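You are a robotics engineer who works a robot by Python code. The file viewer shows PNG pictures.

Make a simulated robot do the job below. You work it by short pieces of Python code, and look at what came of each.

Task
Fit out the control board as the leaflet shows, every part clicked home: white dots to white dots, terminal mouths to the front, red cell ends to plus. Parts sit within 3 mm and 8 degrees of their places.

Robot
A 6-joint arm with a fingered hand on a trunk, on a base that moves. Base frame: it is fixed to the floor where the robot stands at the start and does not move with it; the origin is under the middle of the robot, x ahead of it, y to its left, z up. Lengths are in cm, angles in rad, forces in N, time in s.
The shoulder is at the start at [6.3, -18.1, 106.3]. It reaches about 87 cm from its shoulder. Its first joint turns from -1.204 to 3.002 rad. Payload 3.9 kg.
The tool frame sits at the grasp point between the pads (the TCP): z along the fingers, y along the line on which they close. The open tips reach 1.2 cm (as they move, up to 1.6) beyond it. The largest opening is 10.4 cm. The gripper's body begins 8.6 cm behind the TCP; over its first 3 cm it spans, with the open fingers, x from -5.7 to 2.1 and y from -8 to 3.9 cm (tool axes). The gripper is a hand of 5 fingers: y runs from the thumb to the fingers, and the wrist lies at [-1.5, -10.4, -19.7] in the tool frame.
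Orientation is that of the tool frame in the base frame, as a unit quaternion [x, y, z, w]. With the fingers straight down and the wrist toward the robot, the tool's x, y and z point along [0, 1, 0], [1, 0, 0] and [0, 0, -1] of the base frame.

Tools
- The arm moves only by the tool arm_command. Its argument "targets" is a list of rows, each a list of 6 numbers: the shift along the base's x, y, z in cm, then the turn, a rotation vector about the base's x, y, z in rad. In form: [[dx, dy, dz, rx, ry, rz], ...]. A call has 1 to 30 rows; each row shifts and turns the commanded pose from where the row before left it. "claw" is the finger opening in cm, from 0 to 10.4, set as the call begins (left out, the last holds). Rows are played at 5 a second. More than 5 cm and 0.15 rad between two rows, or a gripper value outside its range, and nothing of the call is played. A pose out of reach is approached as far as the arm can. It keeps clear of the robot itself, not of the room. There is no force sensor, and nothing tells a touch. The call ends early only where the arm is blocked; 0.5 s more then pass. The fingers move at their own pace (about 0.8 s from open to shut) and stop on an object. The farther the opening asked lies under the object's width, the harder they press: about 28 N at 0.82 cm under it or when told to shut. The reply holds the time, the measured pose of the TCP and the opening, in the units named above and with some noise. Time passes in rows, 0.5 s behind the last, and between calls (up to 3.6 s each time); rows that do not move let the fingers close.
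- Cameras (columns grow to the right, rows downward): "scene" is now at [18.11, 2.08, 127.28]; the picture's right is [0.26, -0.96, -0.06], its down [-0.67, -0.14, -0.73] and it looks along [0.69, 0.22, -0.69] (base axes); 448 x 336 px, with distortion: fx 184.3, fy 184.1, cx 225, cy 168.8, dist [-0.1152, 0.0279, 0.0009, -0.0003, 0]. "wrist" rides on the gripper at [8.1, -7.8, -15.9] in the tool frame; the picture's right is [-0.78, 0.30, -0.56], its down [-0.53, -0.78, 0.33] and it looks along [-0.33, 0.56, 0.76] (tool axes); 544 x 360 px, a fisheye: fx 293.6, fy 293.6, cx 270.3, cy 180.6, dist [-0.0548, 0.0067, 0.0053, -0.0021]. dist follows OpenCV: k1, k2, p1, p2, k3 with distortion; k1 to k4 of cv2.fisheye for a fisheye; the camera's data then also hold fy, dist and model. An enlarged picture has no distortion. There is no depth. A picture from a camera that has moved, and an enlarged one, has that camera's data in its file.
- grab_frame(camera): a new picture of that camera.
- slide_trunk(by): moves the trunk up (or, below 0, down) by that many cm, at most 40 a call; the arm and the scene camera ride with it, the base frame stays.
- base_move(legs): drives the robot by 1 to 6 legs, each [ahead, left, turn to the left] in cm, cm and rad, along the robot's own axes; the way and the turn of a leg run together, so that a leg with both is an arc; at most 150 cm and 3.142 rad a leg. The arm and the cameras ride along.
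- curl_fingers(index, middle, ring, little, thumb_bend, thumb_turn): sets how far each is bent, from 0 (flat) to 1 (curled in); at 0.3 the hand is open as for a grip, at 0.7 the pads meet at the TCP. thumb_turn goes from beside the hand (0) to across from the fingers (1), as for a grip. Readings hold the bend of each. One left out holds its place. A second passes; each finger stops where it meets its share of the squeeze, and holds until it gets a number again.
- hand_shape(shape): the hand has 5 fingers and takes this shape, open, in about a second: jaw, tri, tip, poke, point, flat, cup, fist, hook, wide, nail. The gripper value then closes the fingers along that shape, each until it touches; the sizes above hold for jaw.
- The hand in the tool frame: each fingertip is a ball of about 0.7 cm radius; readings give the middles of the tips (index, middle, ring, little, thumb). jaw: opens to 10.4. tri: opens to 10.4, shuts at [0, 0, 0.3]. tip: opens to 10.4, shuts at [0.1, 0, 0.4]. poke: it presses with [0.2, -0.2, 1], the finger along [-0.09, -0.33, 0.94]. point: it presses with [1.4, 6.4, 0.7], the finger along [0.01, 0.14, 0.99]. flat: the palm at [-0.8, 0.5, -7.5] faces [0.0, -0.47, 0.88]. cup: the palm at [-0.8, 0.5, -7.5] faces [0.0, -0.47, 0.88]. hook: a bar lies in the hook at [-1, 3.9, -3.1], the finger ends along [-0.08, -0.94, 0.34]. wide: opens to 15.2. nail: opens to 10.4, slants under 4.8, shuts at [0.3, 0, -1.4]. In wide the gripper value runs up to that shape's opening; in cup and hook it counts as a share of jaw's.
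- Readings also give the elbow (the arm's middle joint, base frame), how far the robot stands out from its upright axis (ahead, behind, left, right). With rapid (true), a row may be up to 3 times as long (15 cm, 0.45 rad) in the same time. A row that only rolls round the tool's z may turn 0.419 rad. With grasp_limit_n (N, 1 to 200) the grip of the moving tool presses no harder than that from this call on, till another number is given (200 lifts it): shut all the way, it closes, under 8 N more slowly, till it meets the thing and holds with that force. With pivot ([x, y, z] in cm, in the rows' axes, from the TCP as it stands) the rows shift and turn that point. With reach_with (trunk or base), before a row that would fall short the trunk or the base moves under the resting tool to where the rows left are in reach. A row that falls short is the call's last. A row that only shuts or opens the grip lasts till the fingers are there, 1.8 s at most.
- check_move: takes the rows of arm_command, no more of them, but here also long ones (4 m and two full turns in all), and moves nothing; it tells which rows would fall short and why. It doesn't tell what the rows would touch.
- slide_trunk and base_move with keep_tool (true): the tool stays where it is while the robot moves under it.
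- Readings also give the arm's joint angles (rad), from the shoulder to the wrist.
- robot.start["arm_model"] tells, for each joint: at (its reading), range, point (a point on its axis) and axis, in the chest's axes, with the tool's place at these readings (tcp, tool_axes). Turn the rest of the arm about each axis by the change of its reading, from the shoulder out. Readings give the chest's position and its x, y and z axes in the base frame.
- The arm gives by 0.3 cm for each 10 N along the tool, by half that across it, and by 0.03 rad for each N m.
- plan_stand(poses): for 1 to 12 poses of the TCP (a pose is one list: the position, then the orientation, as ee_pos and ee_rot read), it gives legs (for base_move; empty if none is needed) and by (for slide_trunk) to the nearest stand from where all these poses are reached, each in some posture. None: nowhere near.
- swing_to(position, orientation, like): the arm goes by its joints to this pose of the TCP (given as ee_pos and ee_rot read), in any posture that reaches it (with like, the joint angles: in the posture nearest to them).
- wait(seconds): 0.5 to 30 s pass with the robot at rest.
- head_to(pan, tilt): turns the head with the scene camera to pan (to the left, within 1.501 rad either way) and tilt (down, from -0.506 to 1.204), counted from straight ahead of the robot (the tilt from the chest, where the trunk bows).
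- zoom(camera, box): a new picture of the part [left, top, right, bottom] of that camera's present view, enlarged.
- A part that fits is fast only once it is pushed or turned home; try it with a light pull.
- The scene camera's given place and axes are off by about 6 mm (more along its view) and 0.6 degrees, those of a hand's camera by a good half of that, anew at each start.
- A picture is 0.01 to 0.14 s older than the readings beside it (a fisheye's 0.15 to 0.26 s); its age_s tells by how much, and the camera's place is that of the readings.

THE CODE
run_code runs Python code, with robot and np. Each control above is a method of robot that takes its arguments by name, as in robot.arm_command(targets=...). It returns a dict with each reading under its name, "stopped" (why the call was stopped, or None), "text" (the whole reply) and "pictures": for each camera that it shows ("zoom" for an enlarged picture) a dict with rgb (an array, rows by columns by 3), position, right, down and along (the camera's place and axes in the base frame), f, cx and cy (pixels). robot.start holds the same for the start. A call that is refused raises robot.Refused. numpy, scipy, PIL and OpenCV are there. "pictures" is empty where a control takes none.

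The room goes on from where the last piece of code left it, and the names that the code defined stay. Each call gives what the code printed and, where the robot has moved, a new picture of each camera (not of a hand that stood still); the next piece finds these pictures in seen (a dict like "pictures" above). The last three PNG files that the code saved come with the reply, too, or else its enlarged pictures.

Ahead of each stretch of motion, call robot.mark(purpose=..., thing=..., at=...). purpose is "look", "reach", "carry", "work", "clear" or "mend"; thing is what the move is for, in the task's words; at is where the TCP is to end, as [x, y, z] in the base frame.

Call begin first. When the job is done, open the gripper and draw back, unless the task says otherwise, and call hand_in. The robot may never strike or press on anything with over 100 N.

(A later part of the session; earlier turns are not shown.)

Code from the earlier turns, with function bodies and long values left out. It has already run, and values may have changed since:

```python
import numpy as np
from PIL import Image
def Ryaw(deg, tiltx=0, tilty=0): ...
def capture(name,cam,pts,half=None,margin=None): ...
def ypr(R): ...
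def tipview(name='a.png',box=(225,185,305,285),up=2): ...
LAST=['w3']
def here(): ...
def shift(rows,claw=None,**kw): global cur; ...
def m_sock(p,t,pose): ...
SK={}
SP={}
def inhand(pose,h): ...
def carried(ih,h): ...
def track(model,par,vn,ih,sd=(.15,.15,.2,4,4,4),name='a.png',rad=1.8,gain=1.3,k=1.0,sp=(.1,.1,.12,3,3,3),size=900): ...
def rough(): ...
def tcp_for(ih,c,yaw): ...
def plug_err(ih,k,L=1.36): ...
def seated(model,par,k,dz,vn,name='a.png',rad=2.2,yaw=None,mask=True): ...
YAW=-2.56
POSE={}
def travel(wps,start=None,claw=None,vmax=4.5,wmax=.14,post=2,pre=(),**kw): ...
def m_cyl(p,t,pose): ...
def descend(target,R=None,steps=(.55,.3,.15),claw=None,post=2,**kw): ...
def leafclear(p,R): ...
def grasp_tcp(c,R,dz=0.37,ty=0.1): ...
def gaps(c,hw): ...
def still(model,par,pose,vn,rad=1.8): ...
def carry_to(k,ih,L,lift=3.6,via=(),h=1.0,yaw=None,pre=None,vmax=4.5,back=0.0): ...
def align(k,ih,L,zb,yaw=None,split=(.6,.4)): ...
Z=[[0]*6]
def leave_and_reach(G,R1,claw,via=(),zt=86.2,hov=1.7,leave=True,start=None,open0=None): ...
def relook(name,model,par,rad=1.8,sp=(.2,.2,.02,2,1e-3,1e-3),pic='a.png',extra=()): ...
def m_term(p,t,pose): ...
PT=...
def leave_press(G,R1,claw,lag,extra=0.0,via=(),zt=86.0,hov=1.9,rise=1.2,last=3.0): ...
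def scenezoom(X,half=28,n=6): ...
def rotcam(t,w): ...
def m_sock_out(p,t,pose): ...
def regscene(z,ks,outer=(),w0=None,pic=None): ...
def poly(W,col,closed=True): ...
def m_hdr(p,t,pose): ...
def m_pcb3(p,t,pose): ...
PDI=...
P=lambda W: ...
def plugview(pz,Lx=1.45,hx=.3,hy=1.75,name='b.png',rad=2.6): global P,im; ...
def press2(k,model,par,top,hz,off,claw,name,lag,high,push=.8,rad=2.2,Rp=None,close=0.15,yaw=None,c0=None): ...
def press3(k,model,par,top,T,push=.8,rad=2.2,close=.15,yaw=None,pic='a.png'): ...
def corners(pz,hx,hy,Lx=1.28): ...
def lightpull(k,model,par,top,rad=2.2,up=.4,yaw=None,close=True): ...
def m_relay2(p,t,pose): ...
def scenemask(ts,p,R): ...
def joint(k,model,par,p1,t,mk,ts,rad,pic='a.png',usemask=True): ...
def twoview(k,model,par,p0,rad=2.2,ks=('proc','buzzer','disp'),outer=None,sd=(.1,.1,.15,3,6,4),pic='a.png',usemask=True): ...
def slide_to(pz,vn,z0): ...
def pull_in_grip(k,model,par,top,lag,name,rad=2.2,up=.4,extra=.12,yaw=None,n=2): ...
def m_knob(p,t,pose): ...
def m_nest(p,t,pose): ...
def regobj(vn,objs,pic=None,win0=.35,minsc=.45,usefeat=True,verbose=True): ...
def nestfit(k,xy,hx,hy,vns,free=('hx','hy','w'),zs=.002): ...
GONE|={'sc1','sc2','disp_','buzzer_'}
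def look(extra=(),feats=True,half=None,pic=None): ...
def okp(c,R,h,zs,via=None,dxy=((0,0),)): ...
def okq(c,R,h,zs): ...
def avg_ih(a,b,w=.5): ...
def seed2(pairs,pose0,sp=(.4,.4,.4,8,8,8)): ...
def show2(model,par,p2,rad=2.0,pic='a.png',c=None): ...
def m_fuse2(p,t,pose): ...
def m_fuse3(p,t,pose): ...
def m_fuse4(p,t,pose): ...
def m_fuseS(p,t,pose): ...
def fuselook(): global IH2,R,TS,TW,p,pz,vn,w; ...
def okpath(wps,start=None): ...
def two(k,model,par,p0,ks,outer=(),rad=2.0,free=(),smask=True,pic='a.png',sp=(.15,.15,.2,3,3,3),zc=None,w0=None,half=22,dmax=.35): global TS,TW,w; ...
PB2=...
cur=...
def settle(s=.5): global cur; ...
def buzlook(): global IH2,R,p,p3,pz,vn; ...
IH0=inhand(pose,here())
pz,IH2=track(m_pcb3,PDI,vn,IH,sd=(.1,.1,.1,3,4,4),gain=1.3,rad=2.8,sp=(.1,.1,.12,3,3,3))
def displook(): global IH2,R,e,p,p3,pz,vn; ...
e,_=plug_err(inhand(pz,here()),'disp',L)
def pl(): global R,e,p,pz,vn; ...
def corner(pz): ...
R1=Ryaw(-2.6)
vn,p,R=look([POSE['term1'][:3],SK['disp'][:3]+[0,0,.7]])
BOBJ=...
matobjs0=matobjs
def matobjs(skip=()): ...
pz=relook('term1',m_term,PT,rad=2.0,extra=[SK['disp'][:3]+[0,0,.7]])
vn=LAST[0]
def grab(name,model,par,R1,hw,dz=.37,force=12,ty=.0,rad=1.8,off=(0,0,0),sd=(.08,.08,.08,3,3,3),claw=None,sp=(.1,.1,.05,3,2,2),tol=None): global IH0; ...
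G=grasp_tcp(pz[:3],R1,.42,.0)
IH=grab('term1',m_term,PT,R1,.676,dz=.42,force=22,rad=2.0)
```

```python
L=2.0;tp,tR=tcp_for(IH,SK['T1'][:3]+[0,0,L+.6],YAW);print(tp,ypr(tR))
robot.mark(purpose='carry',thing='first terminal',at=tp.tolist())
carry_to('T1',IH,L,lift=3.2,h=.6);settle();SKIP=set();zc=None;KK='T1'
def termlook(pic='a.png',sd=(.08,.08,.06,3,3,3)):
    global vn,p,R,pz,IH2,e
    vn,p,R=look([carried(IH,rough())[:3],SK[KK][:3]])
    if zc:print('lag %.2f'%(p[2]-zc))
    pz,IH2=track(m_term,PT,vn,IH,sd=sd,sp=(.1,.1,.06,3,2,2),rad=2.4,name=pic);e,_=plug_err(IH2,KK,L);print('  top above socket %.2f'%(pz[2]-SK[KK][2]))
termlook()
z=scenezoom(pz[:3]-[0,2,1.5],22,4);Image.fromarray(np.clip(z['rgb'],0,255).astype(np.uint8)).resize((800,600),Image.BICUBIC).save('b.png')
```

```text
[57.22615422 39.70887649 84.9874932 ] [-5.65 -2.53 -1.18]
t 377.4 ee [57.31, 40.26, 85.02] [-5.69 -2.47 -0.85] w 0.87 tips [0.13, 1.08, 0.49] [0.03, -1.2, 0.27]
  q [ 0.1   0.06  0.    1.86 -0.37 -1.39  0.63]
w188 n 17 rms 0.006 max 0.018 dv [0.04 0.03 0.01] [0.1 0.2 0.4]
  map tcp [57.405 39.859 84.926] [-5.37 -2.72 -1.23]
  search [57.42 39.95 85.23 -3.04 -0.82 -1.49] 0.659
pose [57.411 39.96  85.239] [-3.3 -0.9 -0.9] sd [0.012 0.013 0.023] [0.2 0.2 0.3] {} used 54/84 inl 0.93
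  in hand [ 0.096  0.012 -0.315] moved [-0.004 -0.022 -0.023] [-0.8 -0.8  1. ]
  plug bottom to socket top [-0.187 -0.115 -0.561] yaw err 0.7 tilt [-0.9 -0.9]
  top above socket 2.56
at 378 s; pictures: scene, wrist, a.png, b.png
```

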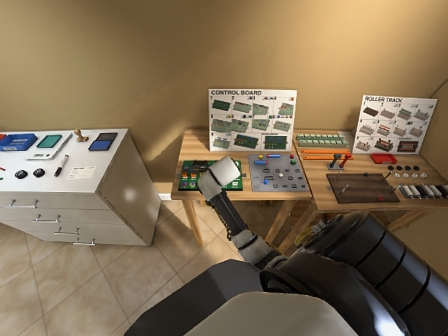

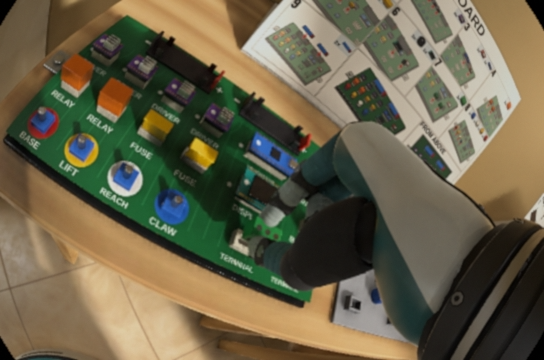

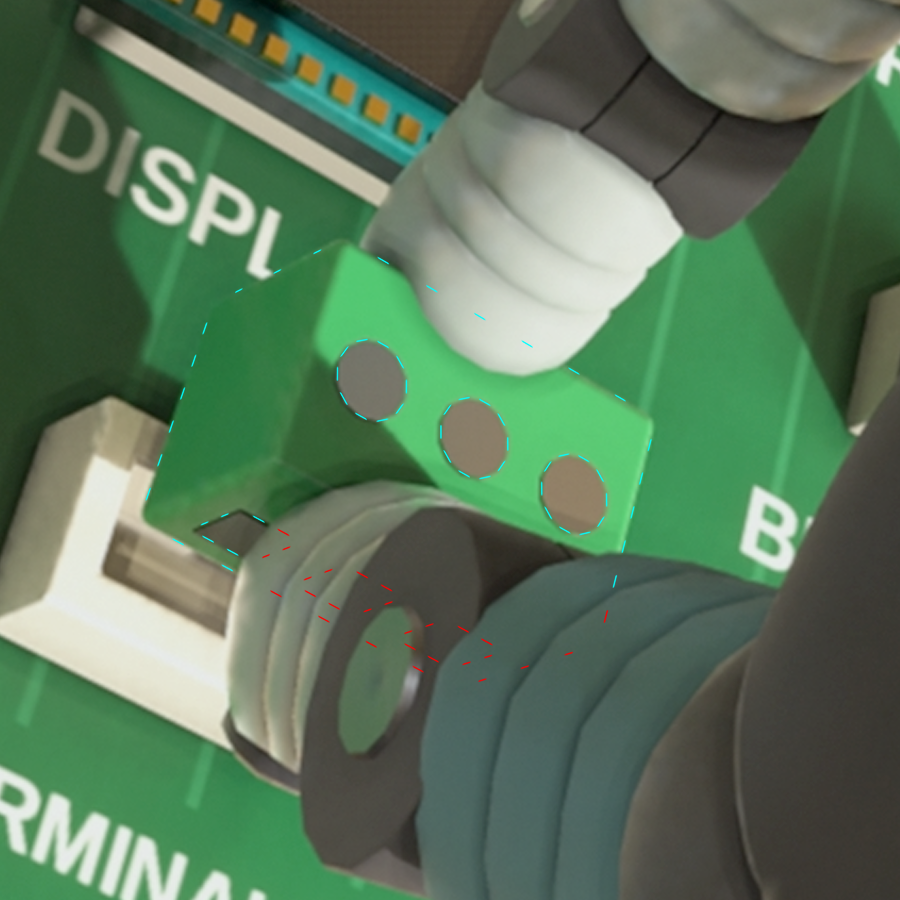

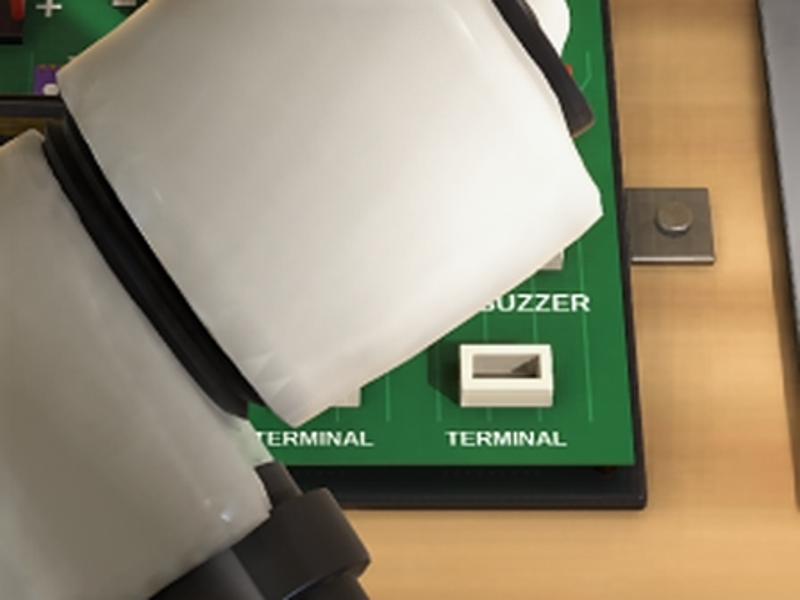

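```python
IH=inhand(slide_to(pz,vn,-.28),here())
robot.mark(purpose='carry',thing='first terminal',at=tcp_for(IH,SK['T1'][:3]+[0,0,L+.22],YAW)[0].tolist())
shift(align('T1',IH,L,.22)+Z*2);settle();termlook();IH=inhand(slide_to(pz,vn,-.28),here());e,_=plug_err(IH,KK,L)
```

```text
slid 0.04 along the view
t 378.8 ee [56.9, 40.07, 84.82] [-5.1  -1.47  0.26] w 0.87 tips [0.13, 1.08, 0.49] [0.03, -1.2, 0.27]
w189 n 17 rms 0.005 max 0.015 dv [ 0.07 -0.02  0.07] [ 0.7 -1.1  0.9]
  map tcp [57.12  39.726 84.648] [-4.84 -1.74 -0.09]
  search [57.15 39.8  84.92 -3.04  0.15  0.66] 0.694
pose [57.142 39.813 84.939] [-2.7  0.2 -0. ] sd [0.011 0.012 0.022] [0.2 0.2 0.3] {} used 54/84 inl 0.91
  in hand [ 0.089  0.024 -0.29 ] moved [ 0.011 -0.006 -0.01 ] [-0.1  0.1 -0. ]
  plug bottom to socket top [ 0.113 -0.01  -0.26 ] yaw err 0.2 tilt [ 0.2 -0. ]
  top above socket 2.26
  slid 0.01 along the view
  plug bottom to socket top [ 0.108 -0.004 -0.25 ] yaw err 0.2 tilt [ 0.2 -0. ]
at 379 s; pictures: scene, wrist, a.png
```

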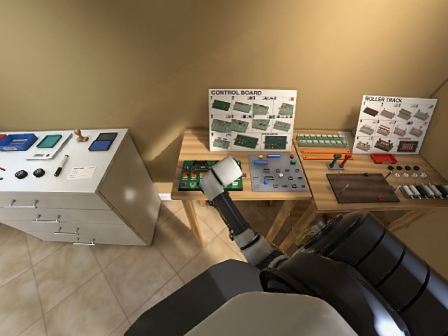

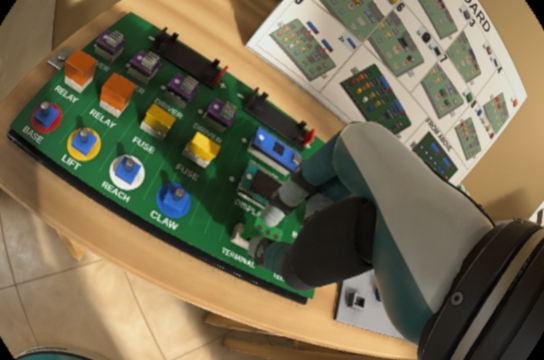

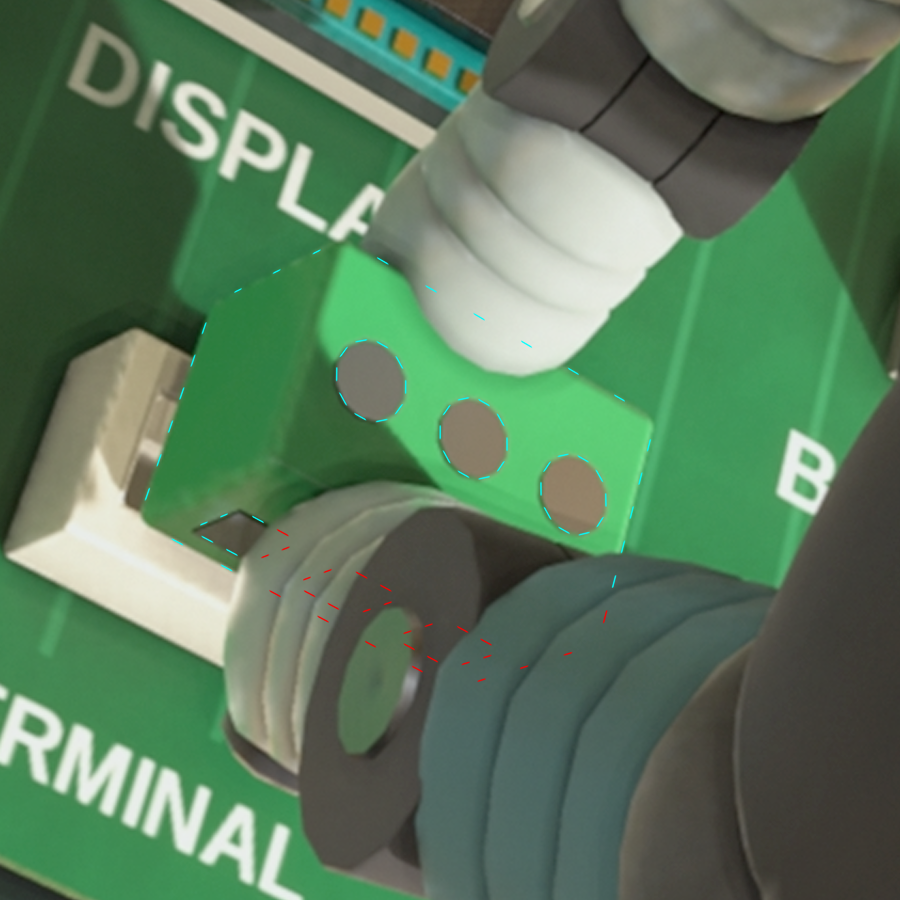

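```python
p,R=here();robot.mark(purpose='work',thing='first terminal',at=(p+e-[0,0,.6]).tolist())
shift([[.09,0,-.04],[0,0,-.1],[0,0,-.13],[0,0,-.15],[0,0,-.18]]+Z*2);zc=p[2]-.6;settle();termlook()
```

```text
t 380.8 ee [57.18, 40.19, 84.24] [-5.1  -1.47  0.26] w 0.87 tips [0.13, 1.08, 0.49] [0.03, -1.2, 0.27]
w190 n 17 rms 0.006 max 0.017 dv [0.12 0.16 0.03] [ 0.9 -1.3  0.1]
  map tcp [57.255 39.701 84.012] [-4.83 -1.74 -0.09]
lag -0.04
  search [57.27 39.79 84.31 -2.53  0.5  -0.19] 0.725
pose [57.271 39.796 84.313] [-2.8  0.5  0.2] sd [0.01  0.011 0.021] [0.2 0.2 0.3] {} used 54/84 inl 0.93
  in hand [ 0.096  0.017 -0.3  ] moved [ 0.012 -0.012 -0.02 ] [0.3 0.3 0.1]
  plug bottom to socket top [-0.007 -0.003  0.366] yaw err 0.3 tilt [0.5 0.2]
  top above socket 1.63
at 381 s; pictures: scene, wrist, a.png
```

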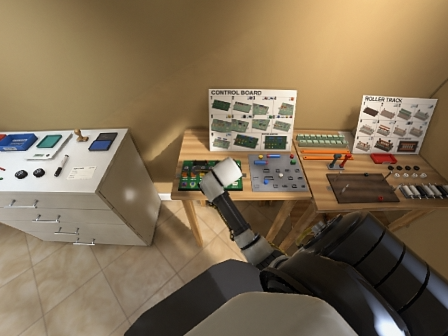

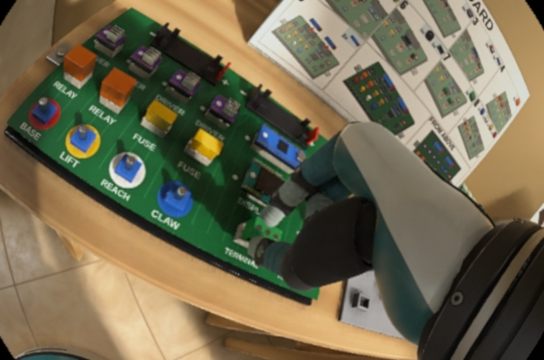

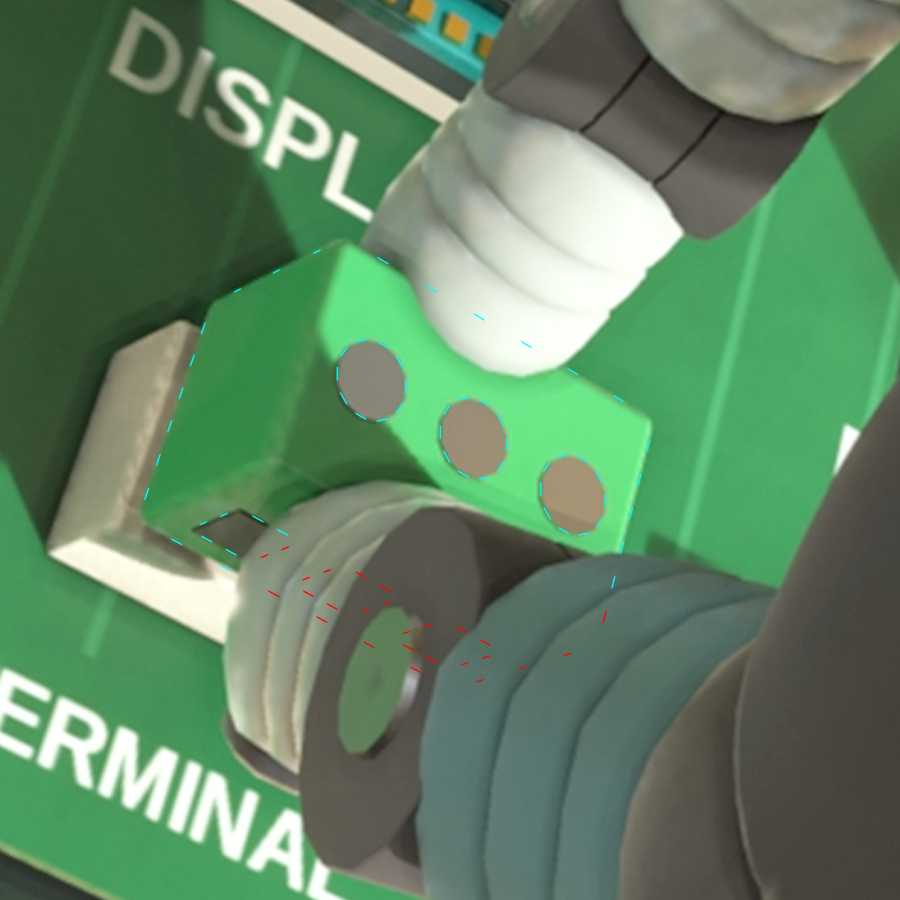

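```python
shift([[0,0,-.25],[0,0,-.25],[0,0,-.25],[0,0,-.25]]+Z*2);zc=p[2]-1.0;settle();termlook()
```

```text
t 382.6 ee [57.17, 40.11, 83.84] [-5.18 -2.13  0.39] w 0.88 tips [0.13, 1.08, 0.49] [-0.01, -1.16, 0.14]
w191 n 15 rms 0.005 max 0.016 dv [0.07 0.09 0.16] [ 2.  -1.6 -0.8]
  map tcp [57.239 39.722 83.709] [-4.86 -2.21  0.06]
lag 0.70
  search [ 5.727e+01  3.980e+01  8.408e+01 -3.050e+00  6.700e-01  2.000e-02] 0.711
pose [57.258 39.819 84.103] [-3.   0.3 -0.4] sd [0.01  0.011 0.02 ] [0.2 0.2 0.3] {} used 54/84 inl 0.98
  in hand [ 0.1    0.026 -0.393] moved [ 0.017 -0.003 -0.113] [ 0.1 -0.1  0.2]
  plug bottom to socket top [-0.015 -0.016  0.575] yaw err 0.4 tilt [ 0.3 -0.4]
  top above socket 1.42
at 383 s; pictures: scene, wrist, a.png
```

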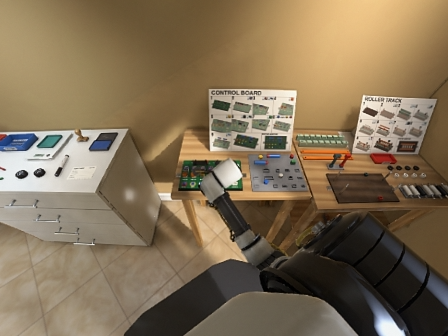

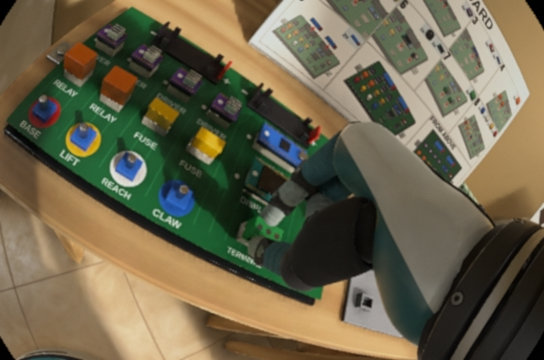

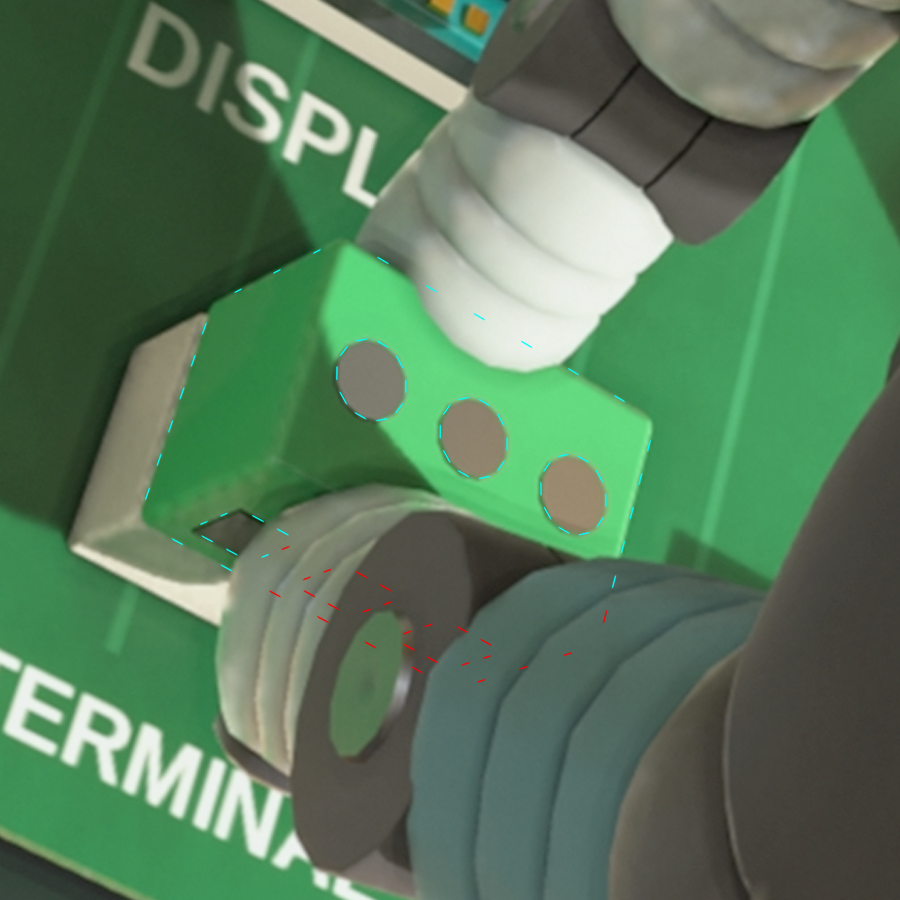

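```python
pz=pull_in_grip('T1',m_term,PT,1.40,.70,'first terminal',extra=.15,up=.42)
```

```text
t 384.1 ee [57.17, 40.11, 83.87] [-5.1  -1.88  0.32] w 0.88 tips [0.13, 1.08, 0.49] [-0.01, -1.16, 0.14]
t 386.0 ee [57.18, 40.01, 84.42] [-5.19 -1.56  0.34] w 0.94 tips [0.09, 1.13, 0.53] [0.11, -1.34, 0.3]
w192 n 16 rms 0.005 max 0.014 dv [0.09 0.14 0.11] [ 0.2 -0.5  1.1]
  map tcp [57.216 39.616 84.209] [-4.84 -1.72 -0.13]
  hand rose 0.50
pose [57.258 39.813 84.099] [-2.9  0.4 -0.4] sd [0.003 0.004 0.007] [0.2 0.2 0.3] {} used 58/84 inl 0.93
  T1 top above socket 1.420  (score 0.79)
at 386 s; pictures: scene, wrist, c.png
```

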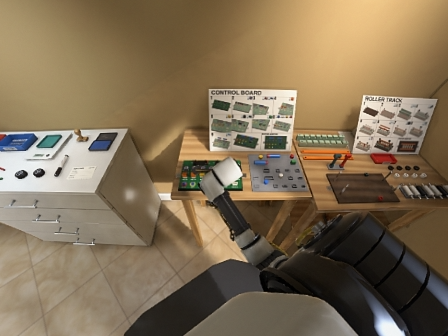

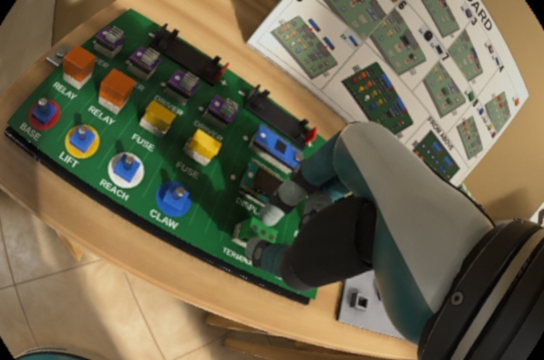

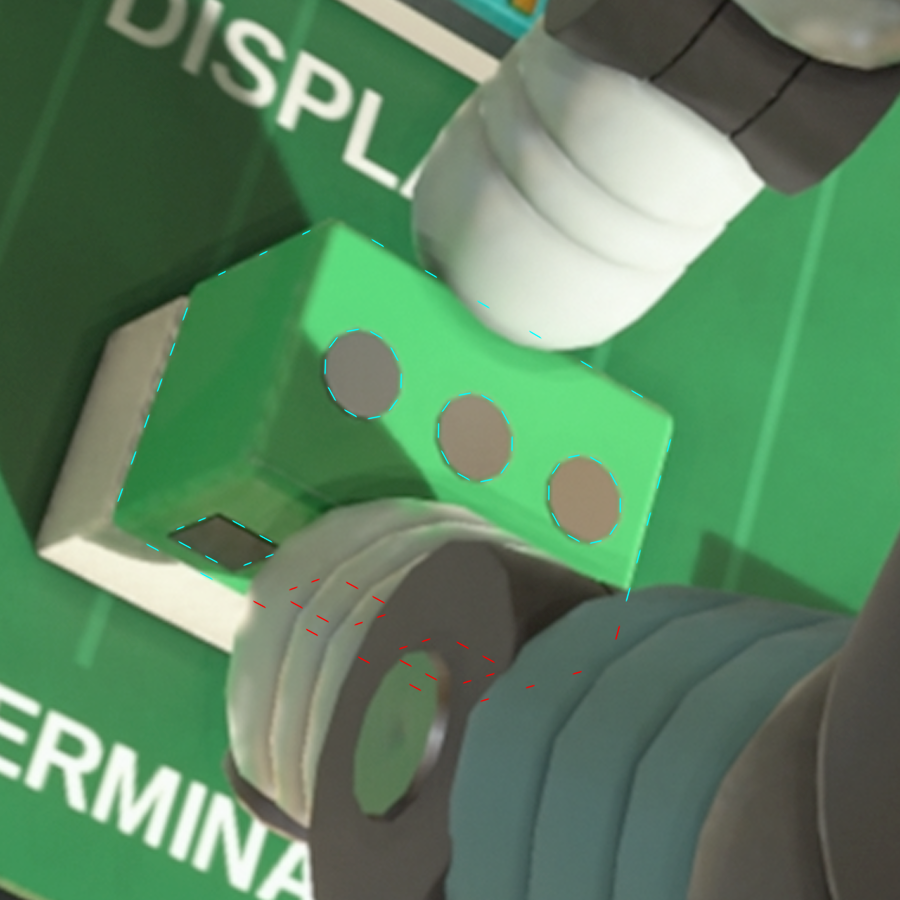

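```python
del BOBJ['sT1'];BOBJ['sterm1']=(m_term,PT,pz.copy())
R1=Ryaw(-2.6);G=grasp_tcp(POSE['term2'][:3],R1,.42,.0);print(POSE['term2'],G,leafclear(G,R1).min())
robot.mark(purpose='reach',thing='second terminal',at=G.tolist())
leave_and_reach(G,R1,2.15,zt=86.0,hov=1.8);settle()
SKIP={'term2'};pz=relook('term2',m_term,PT,rad=2.0)
```

```text
[ 6.86174991e+01  5.81714654e+00  8.30720870e+01 -2.38391074e+00
 -1.61954495e-04  2.50039355e-04] [68.61523092  5.76719801 82.75208699] 5.506837012053222
t 390.4 ee [68.72, 6.16, 84.54] [-3.08 -0.08  0.08] w 2.01 tips [-0.02, 1.83, 0.46] [-0.02, -1.82, 0.32]
  q [-0.35  1.22  0.    1.44  0.77 -0.63  0.81]
w193 dv [-0.05  0.08  0.05] [-0.6 -1.7 -4. ] kwhite 0.03 kblue 0.03 kyellow 0.02 kred 0.01 nlong 0.01 nDi 0.00 nR1 0.02 nC 0.01 nD 0.01 | tcp [68.791  5.856 84.55 ] [-2.6  -0.1  -0.32]
pose [68.637  5.839 83.093] [-2.4  0.   0. ] sd [0.007 0.008 0.017] [0.2 0.  0. ] {} used 63/84 inl 0.87
  moved [ 0.02  0.02  0.02 -0.01] score 0.84
at 391 s; pictures: scene, wrist, a.png
```

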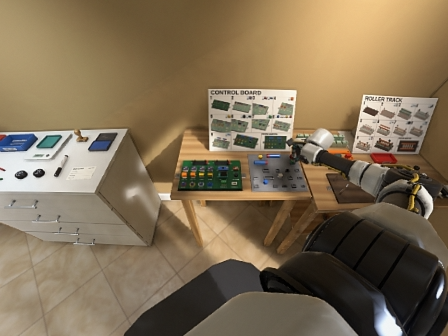

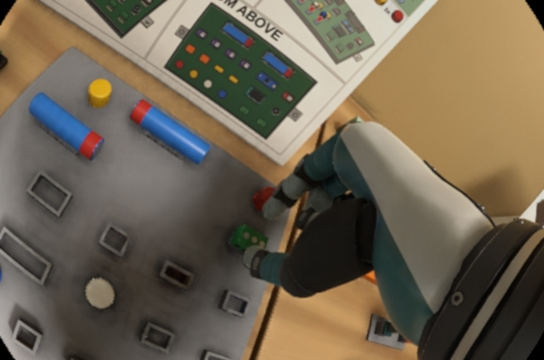

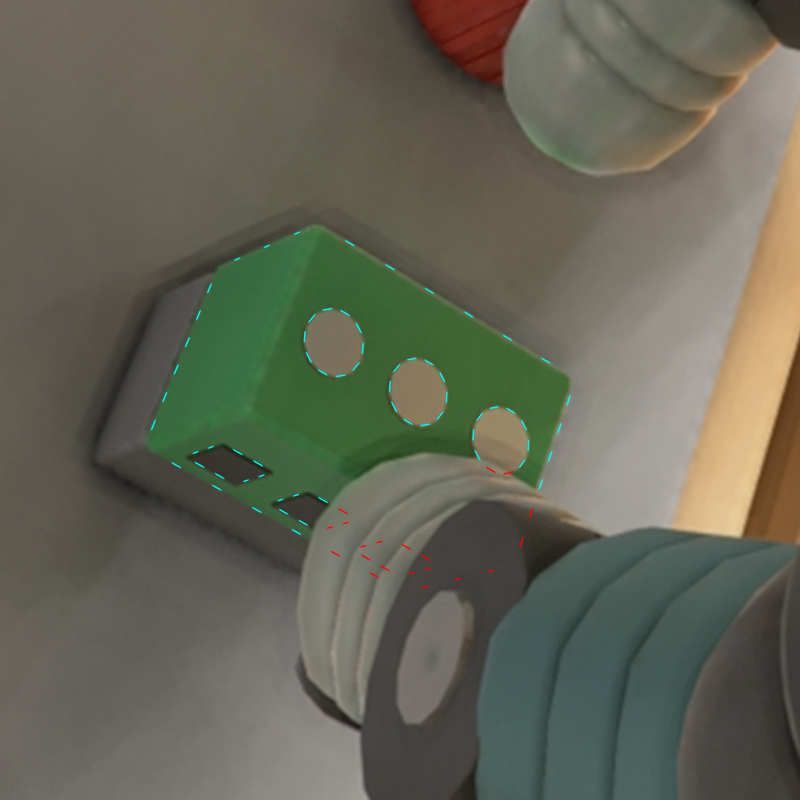

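```python
capture(LAST[0],'wrist',[(68.7,21.6,82),(73,14.7,82)],half=55,margin=3.8)
POSE['term2'][2]=83.06
G=grasp_tcp(pz[:3],R1,.42,.0);robot.mark(purpose='reach',thing='second terminal',at=G.tolist())
IH=grab('term2',m_term,PT,R1,.676,dz=.42,force=22,rad=2.0)
capture(LAST[0],'wrist',[(68.7,21.6,82),(73,14.7,82)],half=55,margin=3.8);print(LAST)
```

```text
t 392.2 ee [68.27, 6.07, 82.86] [-2.92 -0.1   0.73] w 2.01 tips [-0.02, 1.83, 0.46] [-0.02, -1.82, 0.32]
w194 dv [0.03 0.04 0.04] [ 1.5 -2.  -1.5] kwhite 0.03 kblue 0.03 kyellow 0.02 nlong 0.01 nDi 0.00 nR1 0.02 nC 0.01 nD 0.01 | tcp [68.417  5.759 82.835] [-2.6  -0.14  0.26]
  part in tool [0.09 0.22 0.2 ] gap index 0.24 thumb 0.61
  off [-0.22 -0.03  0.09]
  still? score 0.86 best 1.04 shift [ 0.01 -0.02  0.01  0.1   0.49  0.23]
  in hand before [ 0.091  0.217 -0.225]
t 394.0 ee [68.43, 6.06, 82.9] [-2.92 -0.1   0.73] w 0.73 tips [0.08, 1.05, 0.42] [-0.04, -1.18, 0.23]
w195 dv [0.04 0.04 0.07] [ 1.8 -2.1 -1.5] kwhite 0.03 kblue 0.03 kyellow 0.02 kred 0.01 nlong 0.01 nDi 0.00 nR1 0.02 nC 0.01 nD 0.01 | tcp [68.506  5.754 82.808] [-2.61 -0.21  0.26]
  search [68.53  5.83 83.09 -1.95  0.54 -2.7 ] 0.714
pose [68.463  5.9   83.229] [-2.   0.1 -3.3] sd [0.011 0.011 0.022] [0.2 0.2 0.2] {} used 53/84 inl 0.96
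  in hand [ 0.146 -0.049 -0.42 ] moved [ 0.055 -0.266 -0.196] [-3.2  0.3 -0.4]
['w195']
at 394 s; pictures: scene, wrist, a.png
```

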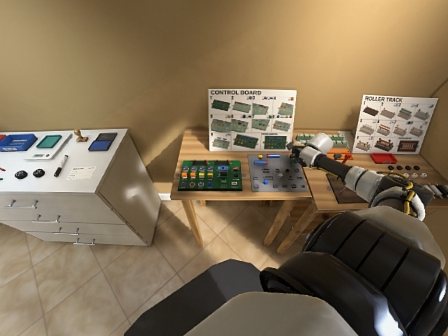

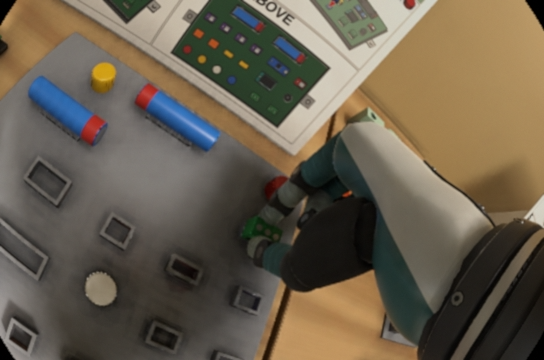

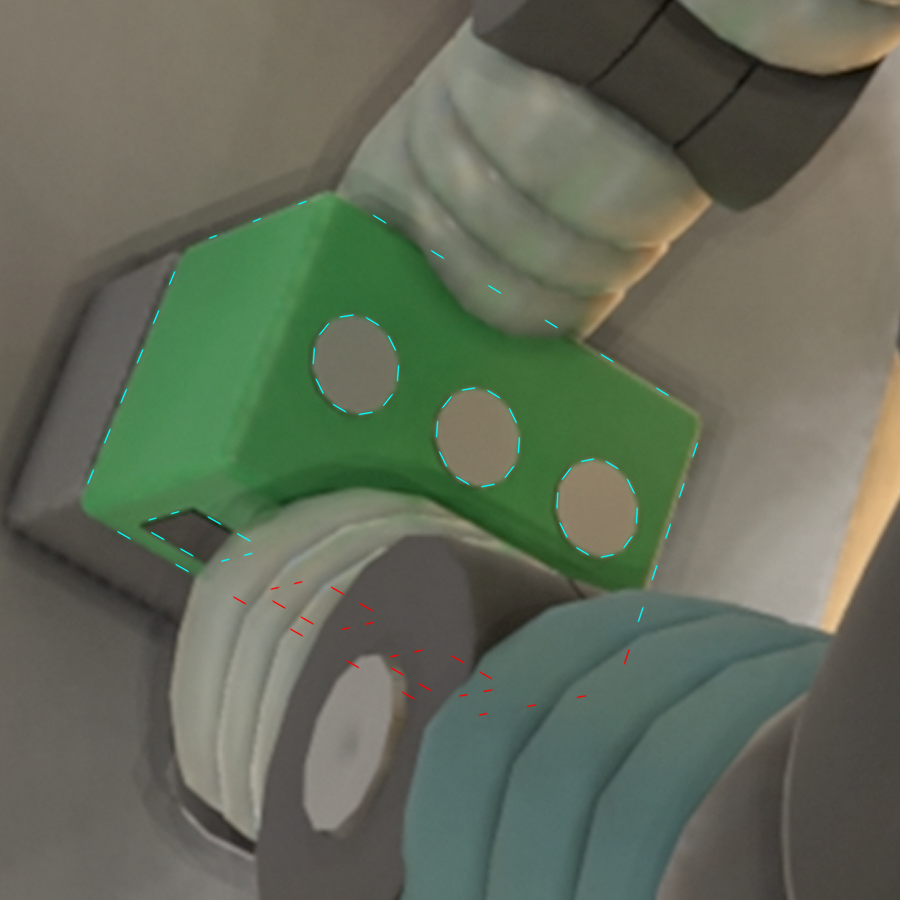

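```python
pz=carried(IH,here());IH=inhand(slide_to(pz,LAST[0],-.29),here());print(IH[0])
IHm=inhand(np.r_[carried(IH,here())[:3],-2.2,0,-1.5],here())
tp,tR=tcp_for(IHm,SK['T2'][:3]+[0,0,L+.6],YAW);print(tp,ypr(tR))
robot.mark(purpose='carry',thing='second terminal',at=tp.tolist())
carry_to('T2',IHm,L,lift=3.2,h=.6);settle();SKIP=set();zc=None;KK='T2';termlook(sd=(.08,.08,.06,3,4,4))
```

```text
slid 0.16 along the view
[ 0.07931239  0.01653254 -0.29      ]
[57.02672333 35.14585861 84.98706734] [-2.98  1.29  0.27]
!! time_s: 395.6
ee_pos: [67.41, 8.69, 85.95]
ee_rot: [0.725, 0.689, 0.001, -0.007]
width: 0.64
shape: tip
bend: [0.66, 1.0, 1.0, 1.0, 0.66, 1.0]
fingertips: [[0.13, 0.96, 0.46], [-0.83, -0.2, -5.79], [-2.5, -0.45, -6.45], [-3.75, -0.61, -7.1], [-0.04, -1.18, 0.23]]
joint angles: [-0.627, 1.44, 0.0, 1.56, 0.667, -0.494, 1.223]
elbow: [30.28, 0.04, 121.09]
out of reach, approached as far as the arm can: row 4 (row 4: the arm can't take that pose from this posture; short by 1.4 cm and 0.0 rad)
joints allow a turn about the tool's z of: [2.094, 0.0]
trunk travel left (down, up): [-36.9, 8.8]
robot x, y, heading: [2.35, 42.23, 0.562]
stands out: [41.5, 30.0, 28.4, 70.2]
chest position: [0.27, 40.93, 126.54]
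chest axes: [[0.846, 0.5327, -0.0217], [-0.5328, 0.8463, 0.0047], [0.0208, 0.0075, 0.9998]]
head pan, tilt: [-0.599, 0.848]
t 395.6 ee [67.41, 8.69, 85.95] [-2.92  0.47  0.66] w 0.64 tips [0.13, 0.96, 0.46] [-0.04, -1.18, 0.23]
  q [-0.63  1.44  0.    1.56  0.67 -0.49  1.22]
w196 dv [ 0.08 -0.07 -0.03] [-0.3 -1.2 -0.3] kwhite 0.03 kblue 0.02 kyellow 0.01 nlong 0.01 nA 0.02 nDi 0.01 nR1 0.02 nC 0.01 nD 0.00 | tcp [67.481  8.312 85.899] [-2.65  0.24  0.29]
  search [67.49  8.37 86.19 -0.49  0.36 -1.49] 0.756
pose [67.469  8.394 86.23 ] [-0.9  0.4 -1. ] sd [0.012 0.013 0.026] [0.2 0.2 0.3] {} used 55/84 inl 0.89
  in hand [ 0.083 -0.017 -0.33 ] moved [ 0.004 -0.033 -0.04 ] [ 1.8  0.1 -1.1]
  plug bottom to socket top [-10.452  26.816  -1.553] yaw err -1.7 tilt [ 0.4 -1. ]
  top above socket 3.55
at 396 s; pictures: scene, wrist, a.png
```

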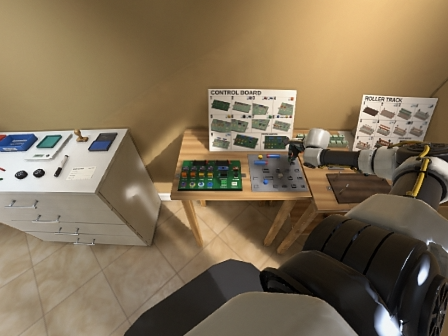

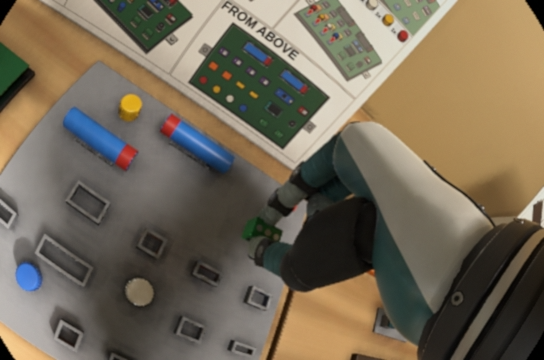

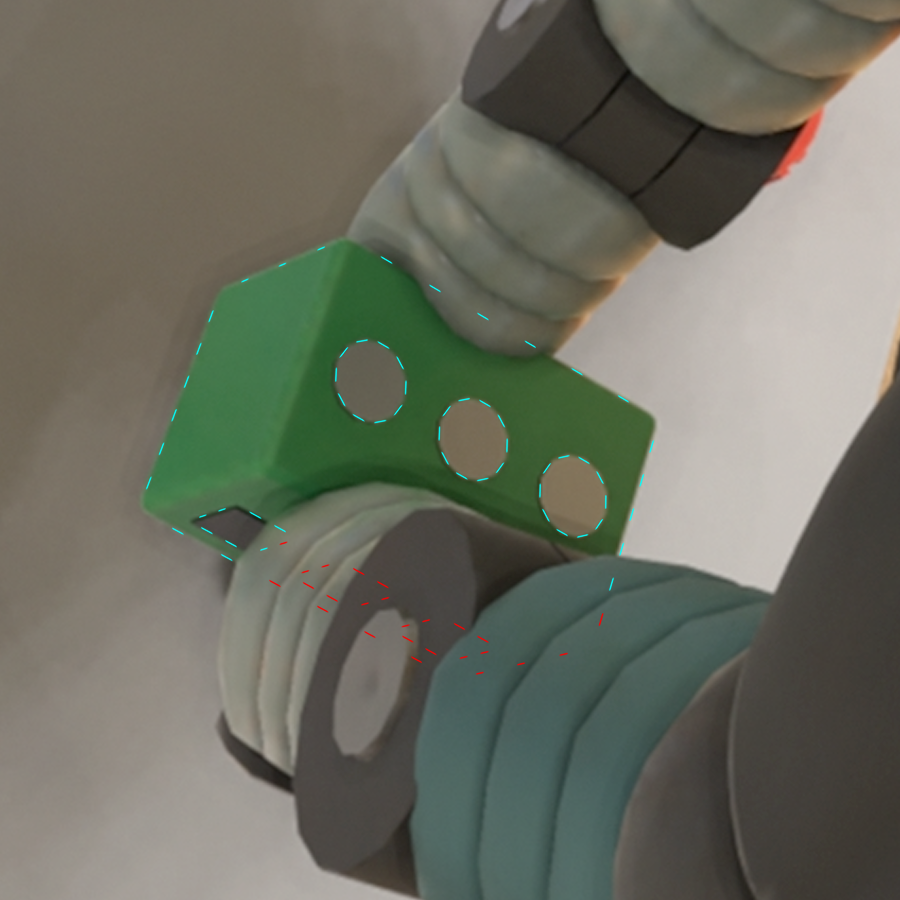

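```python
IH=inhand(slide_to(pz,vn,-.30),here());tp,tR=tcp_for(IH,SK['T2'][:3]+[0,0,L+.6],YAW)
robot.mark(purpose='carry',thing='second terminal',at=tp.tolist())
travel([(np.r_[66.3,16,86],Ryaw(3)),(tp+[1,-2.5,1.1],tR),(tp+[0,0,.8],tR,2.5),(tp,tR)]);settle();termlook()
```

```text
slid 0.04 along the view
t 399.3 ee [56.79, 35.63, 85.17] [-4.3   1.61  0.22] w 0.64 tips [0.13, 0.96, 0.46] [-0.04, -1.18, 0.23]
  q [ 0.03  0.26  0.    1.95 -0.12 -1.47  0.68]
w197 n 18 rms 0.004 max 0.014 dv [0.05 0.1  0.08] [ 0.3 -0.4  1.2]
  map tcp [56.846 35.228 84.965] [-4.01  1.46 -0.21]
  search [56.84 35.31 85.25 -2.34 -0.29 -0.21] 0.689
pose [56.815 35.339 85.3  ] [-2.9 -0.5 -0.6] sd [0.01  0.013 0.023] [0.2 0.2 0.3] {} used 53/84 inl 0.87
  in hand [ 0.107 -0.047 -0.334] moved [ 0.04  -0.046 -0.034] [-0.7 -0.3  0.7]
  plug bottom to socket top [ 0.219 -0.1   -0.623] yaw err 0.4 tilt [-0.5 -0.6]
  top above socket 2.62
at 400 s; pictures: scene, wrist, a.png
```

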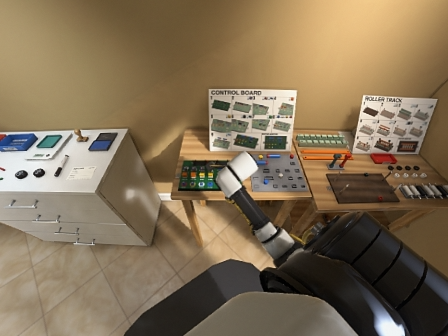

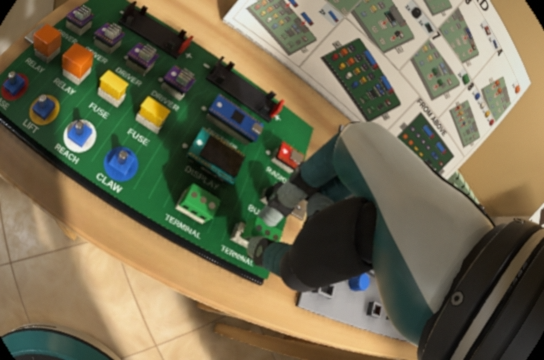

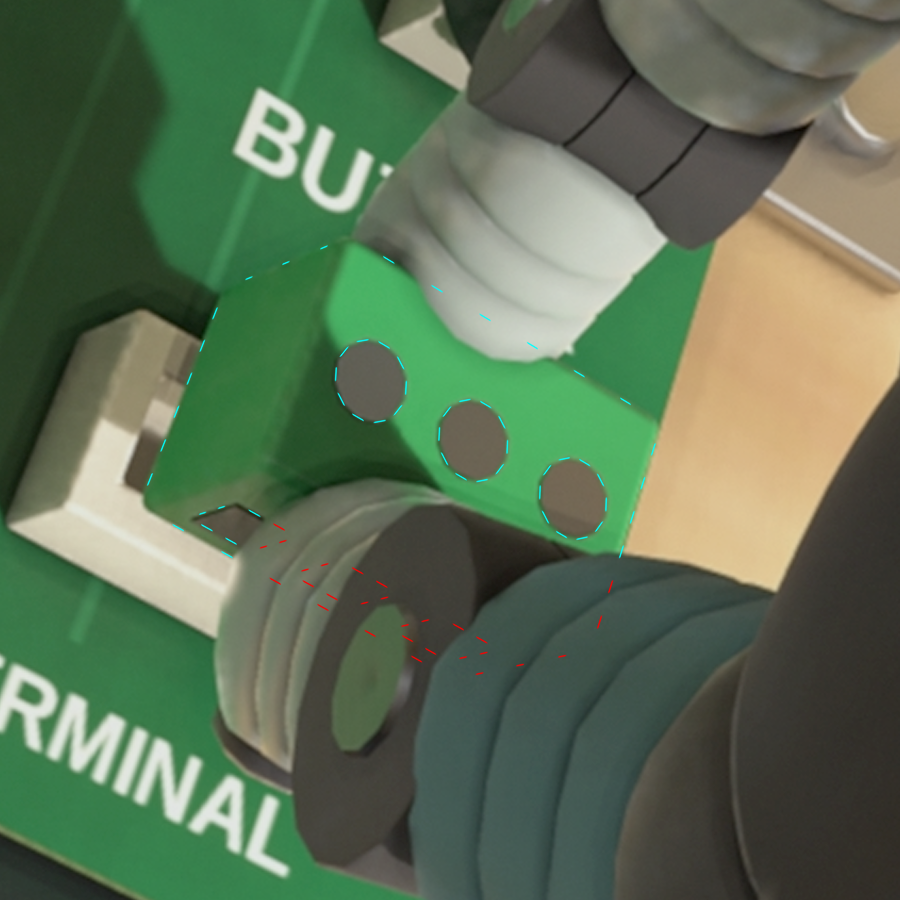

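```python
import inspect
IH=inhand(slide_to(pz,vn,-.30),here())
rows=align('T2',IH,L,.22)
print(np.round(rows,3))
p,R=here()
robot.mark(purpose='carry',thing='second terminal',at=(p+sum(r[:3] for r in rows)+[0,0,-.8]).tolist())
shift(rows+Z*2);settle();termlook()
```

```text
slid 0.04 along the view
[[ 0.221 -0.095 -0.222  0.008  0.01   0.006]
 [ 0.    -0.    -0.148  0.     0.     0.   ]]
t 400.7 ee [57.14, 35.5, 84.67] [-4.31  2.08  0.73] w 0.64 tips [0.13, 0.96, 0.46] [0.09, -1.22, 0.21]
w198 n 19 rms 0.004 max 0.012 dv [0.02 0.13 0.06] [ 0.4 -0.5 -0.1]
  map tcp [57.209 35.134 84.507] [-4.01  2.    0.35]
  search [57.19 35.25 84.84 -2.73  0.1   0.64] 0.69
pose [57.176 35.255 84.859] [-2.9  0.2  0.5] sd [0.01  0.012 0.023] [0.2 0.2 0.3] {} used 54/84 inl 0.91
  in hand [ 0.12  -0.053 -0.35 ] moved [ 0.03  -0.023 -0.05 ] [ 0.6  0.1 -0. ]
  plug bottom to socket top [-0.103 -0.041 -0.182] yaw err 0.4 tilt [0.2 0.5]
  top above socket 2.18
at 401 s; pictures: scene, wrist, a.png
```

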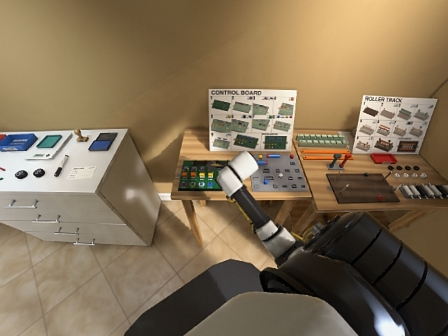

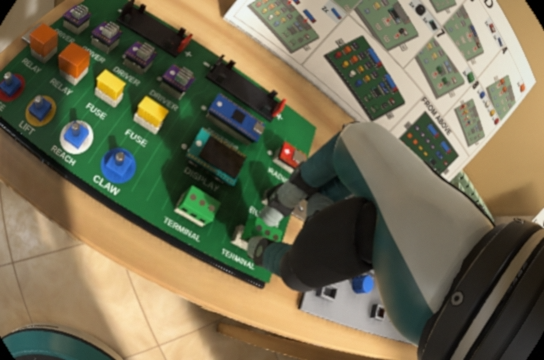

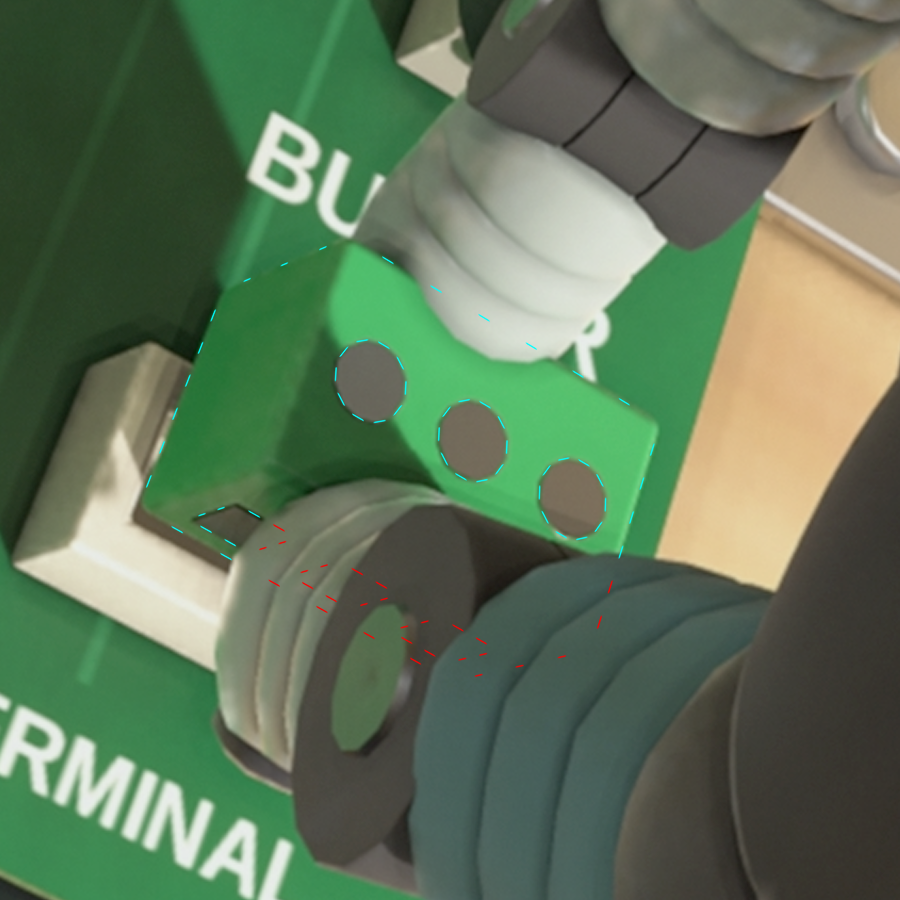

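```python
IH=inhand(slide_to(pz,vn,-.31),here())
e,_=plug_err(IH,'T2',L)
p,R=here()
robot.mark(purpose='carry',thing='second terminal',at=(p+[e[0],e[1],-.6]).tolist())
shift([[e[0],e[1],0],[0,0,0],[0,0,-.15],[0,0,-.15],[0,0,-.15],[0,0,-.13]]+Z*1);zc=p[2]-.58;settle();termlook()
```

```text
slid 0.05 along the view
  plug bottom to socket top [-0.121 -0.019 -0.141] yaw err 0.4 tilt [0.2 0.5]
t 403.0 ee [57.04, 35.37, 84.01] [-4.31  2.08  0.73] w 0.64 tips [0.13, 0.96, 0.46] [0.09, -1.22, 0.21]
w199 n 19 rms 0.004 max 0.011 dv [ 0.03  0.16 -0.09] [-0.  -2.3 -0.9]
  map tcp [57.049 35.106 83.97 ] [-4.01  1.99  0.34]
lag 0.04
  search [57.03 35.22 84.3  -2.33  0.27 -0.17] 0.737
pose [57.031 35.22  84.297] [-2.7 -0.  -0.2] sd [0.009 0.012 0.022] [0.2 0.2 0.3] {} used 53/84 inl 0.98
  in hand [ 0.114 -0.037 -0.325] moved [ 0.014 -0.004 -0.015] [-0.8 -0.2 -0.2]
  plug bottom to socket top [0.015 0.003 0.38 ] yaw err 0.1 tilt [-0.  -0.2]
  top above socket 1.62
at 404 s; pictures: scene, wrist, a.png
```

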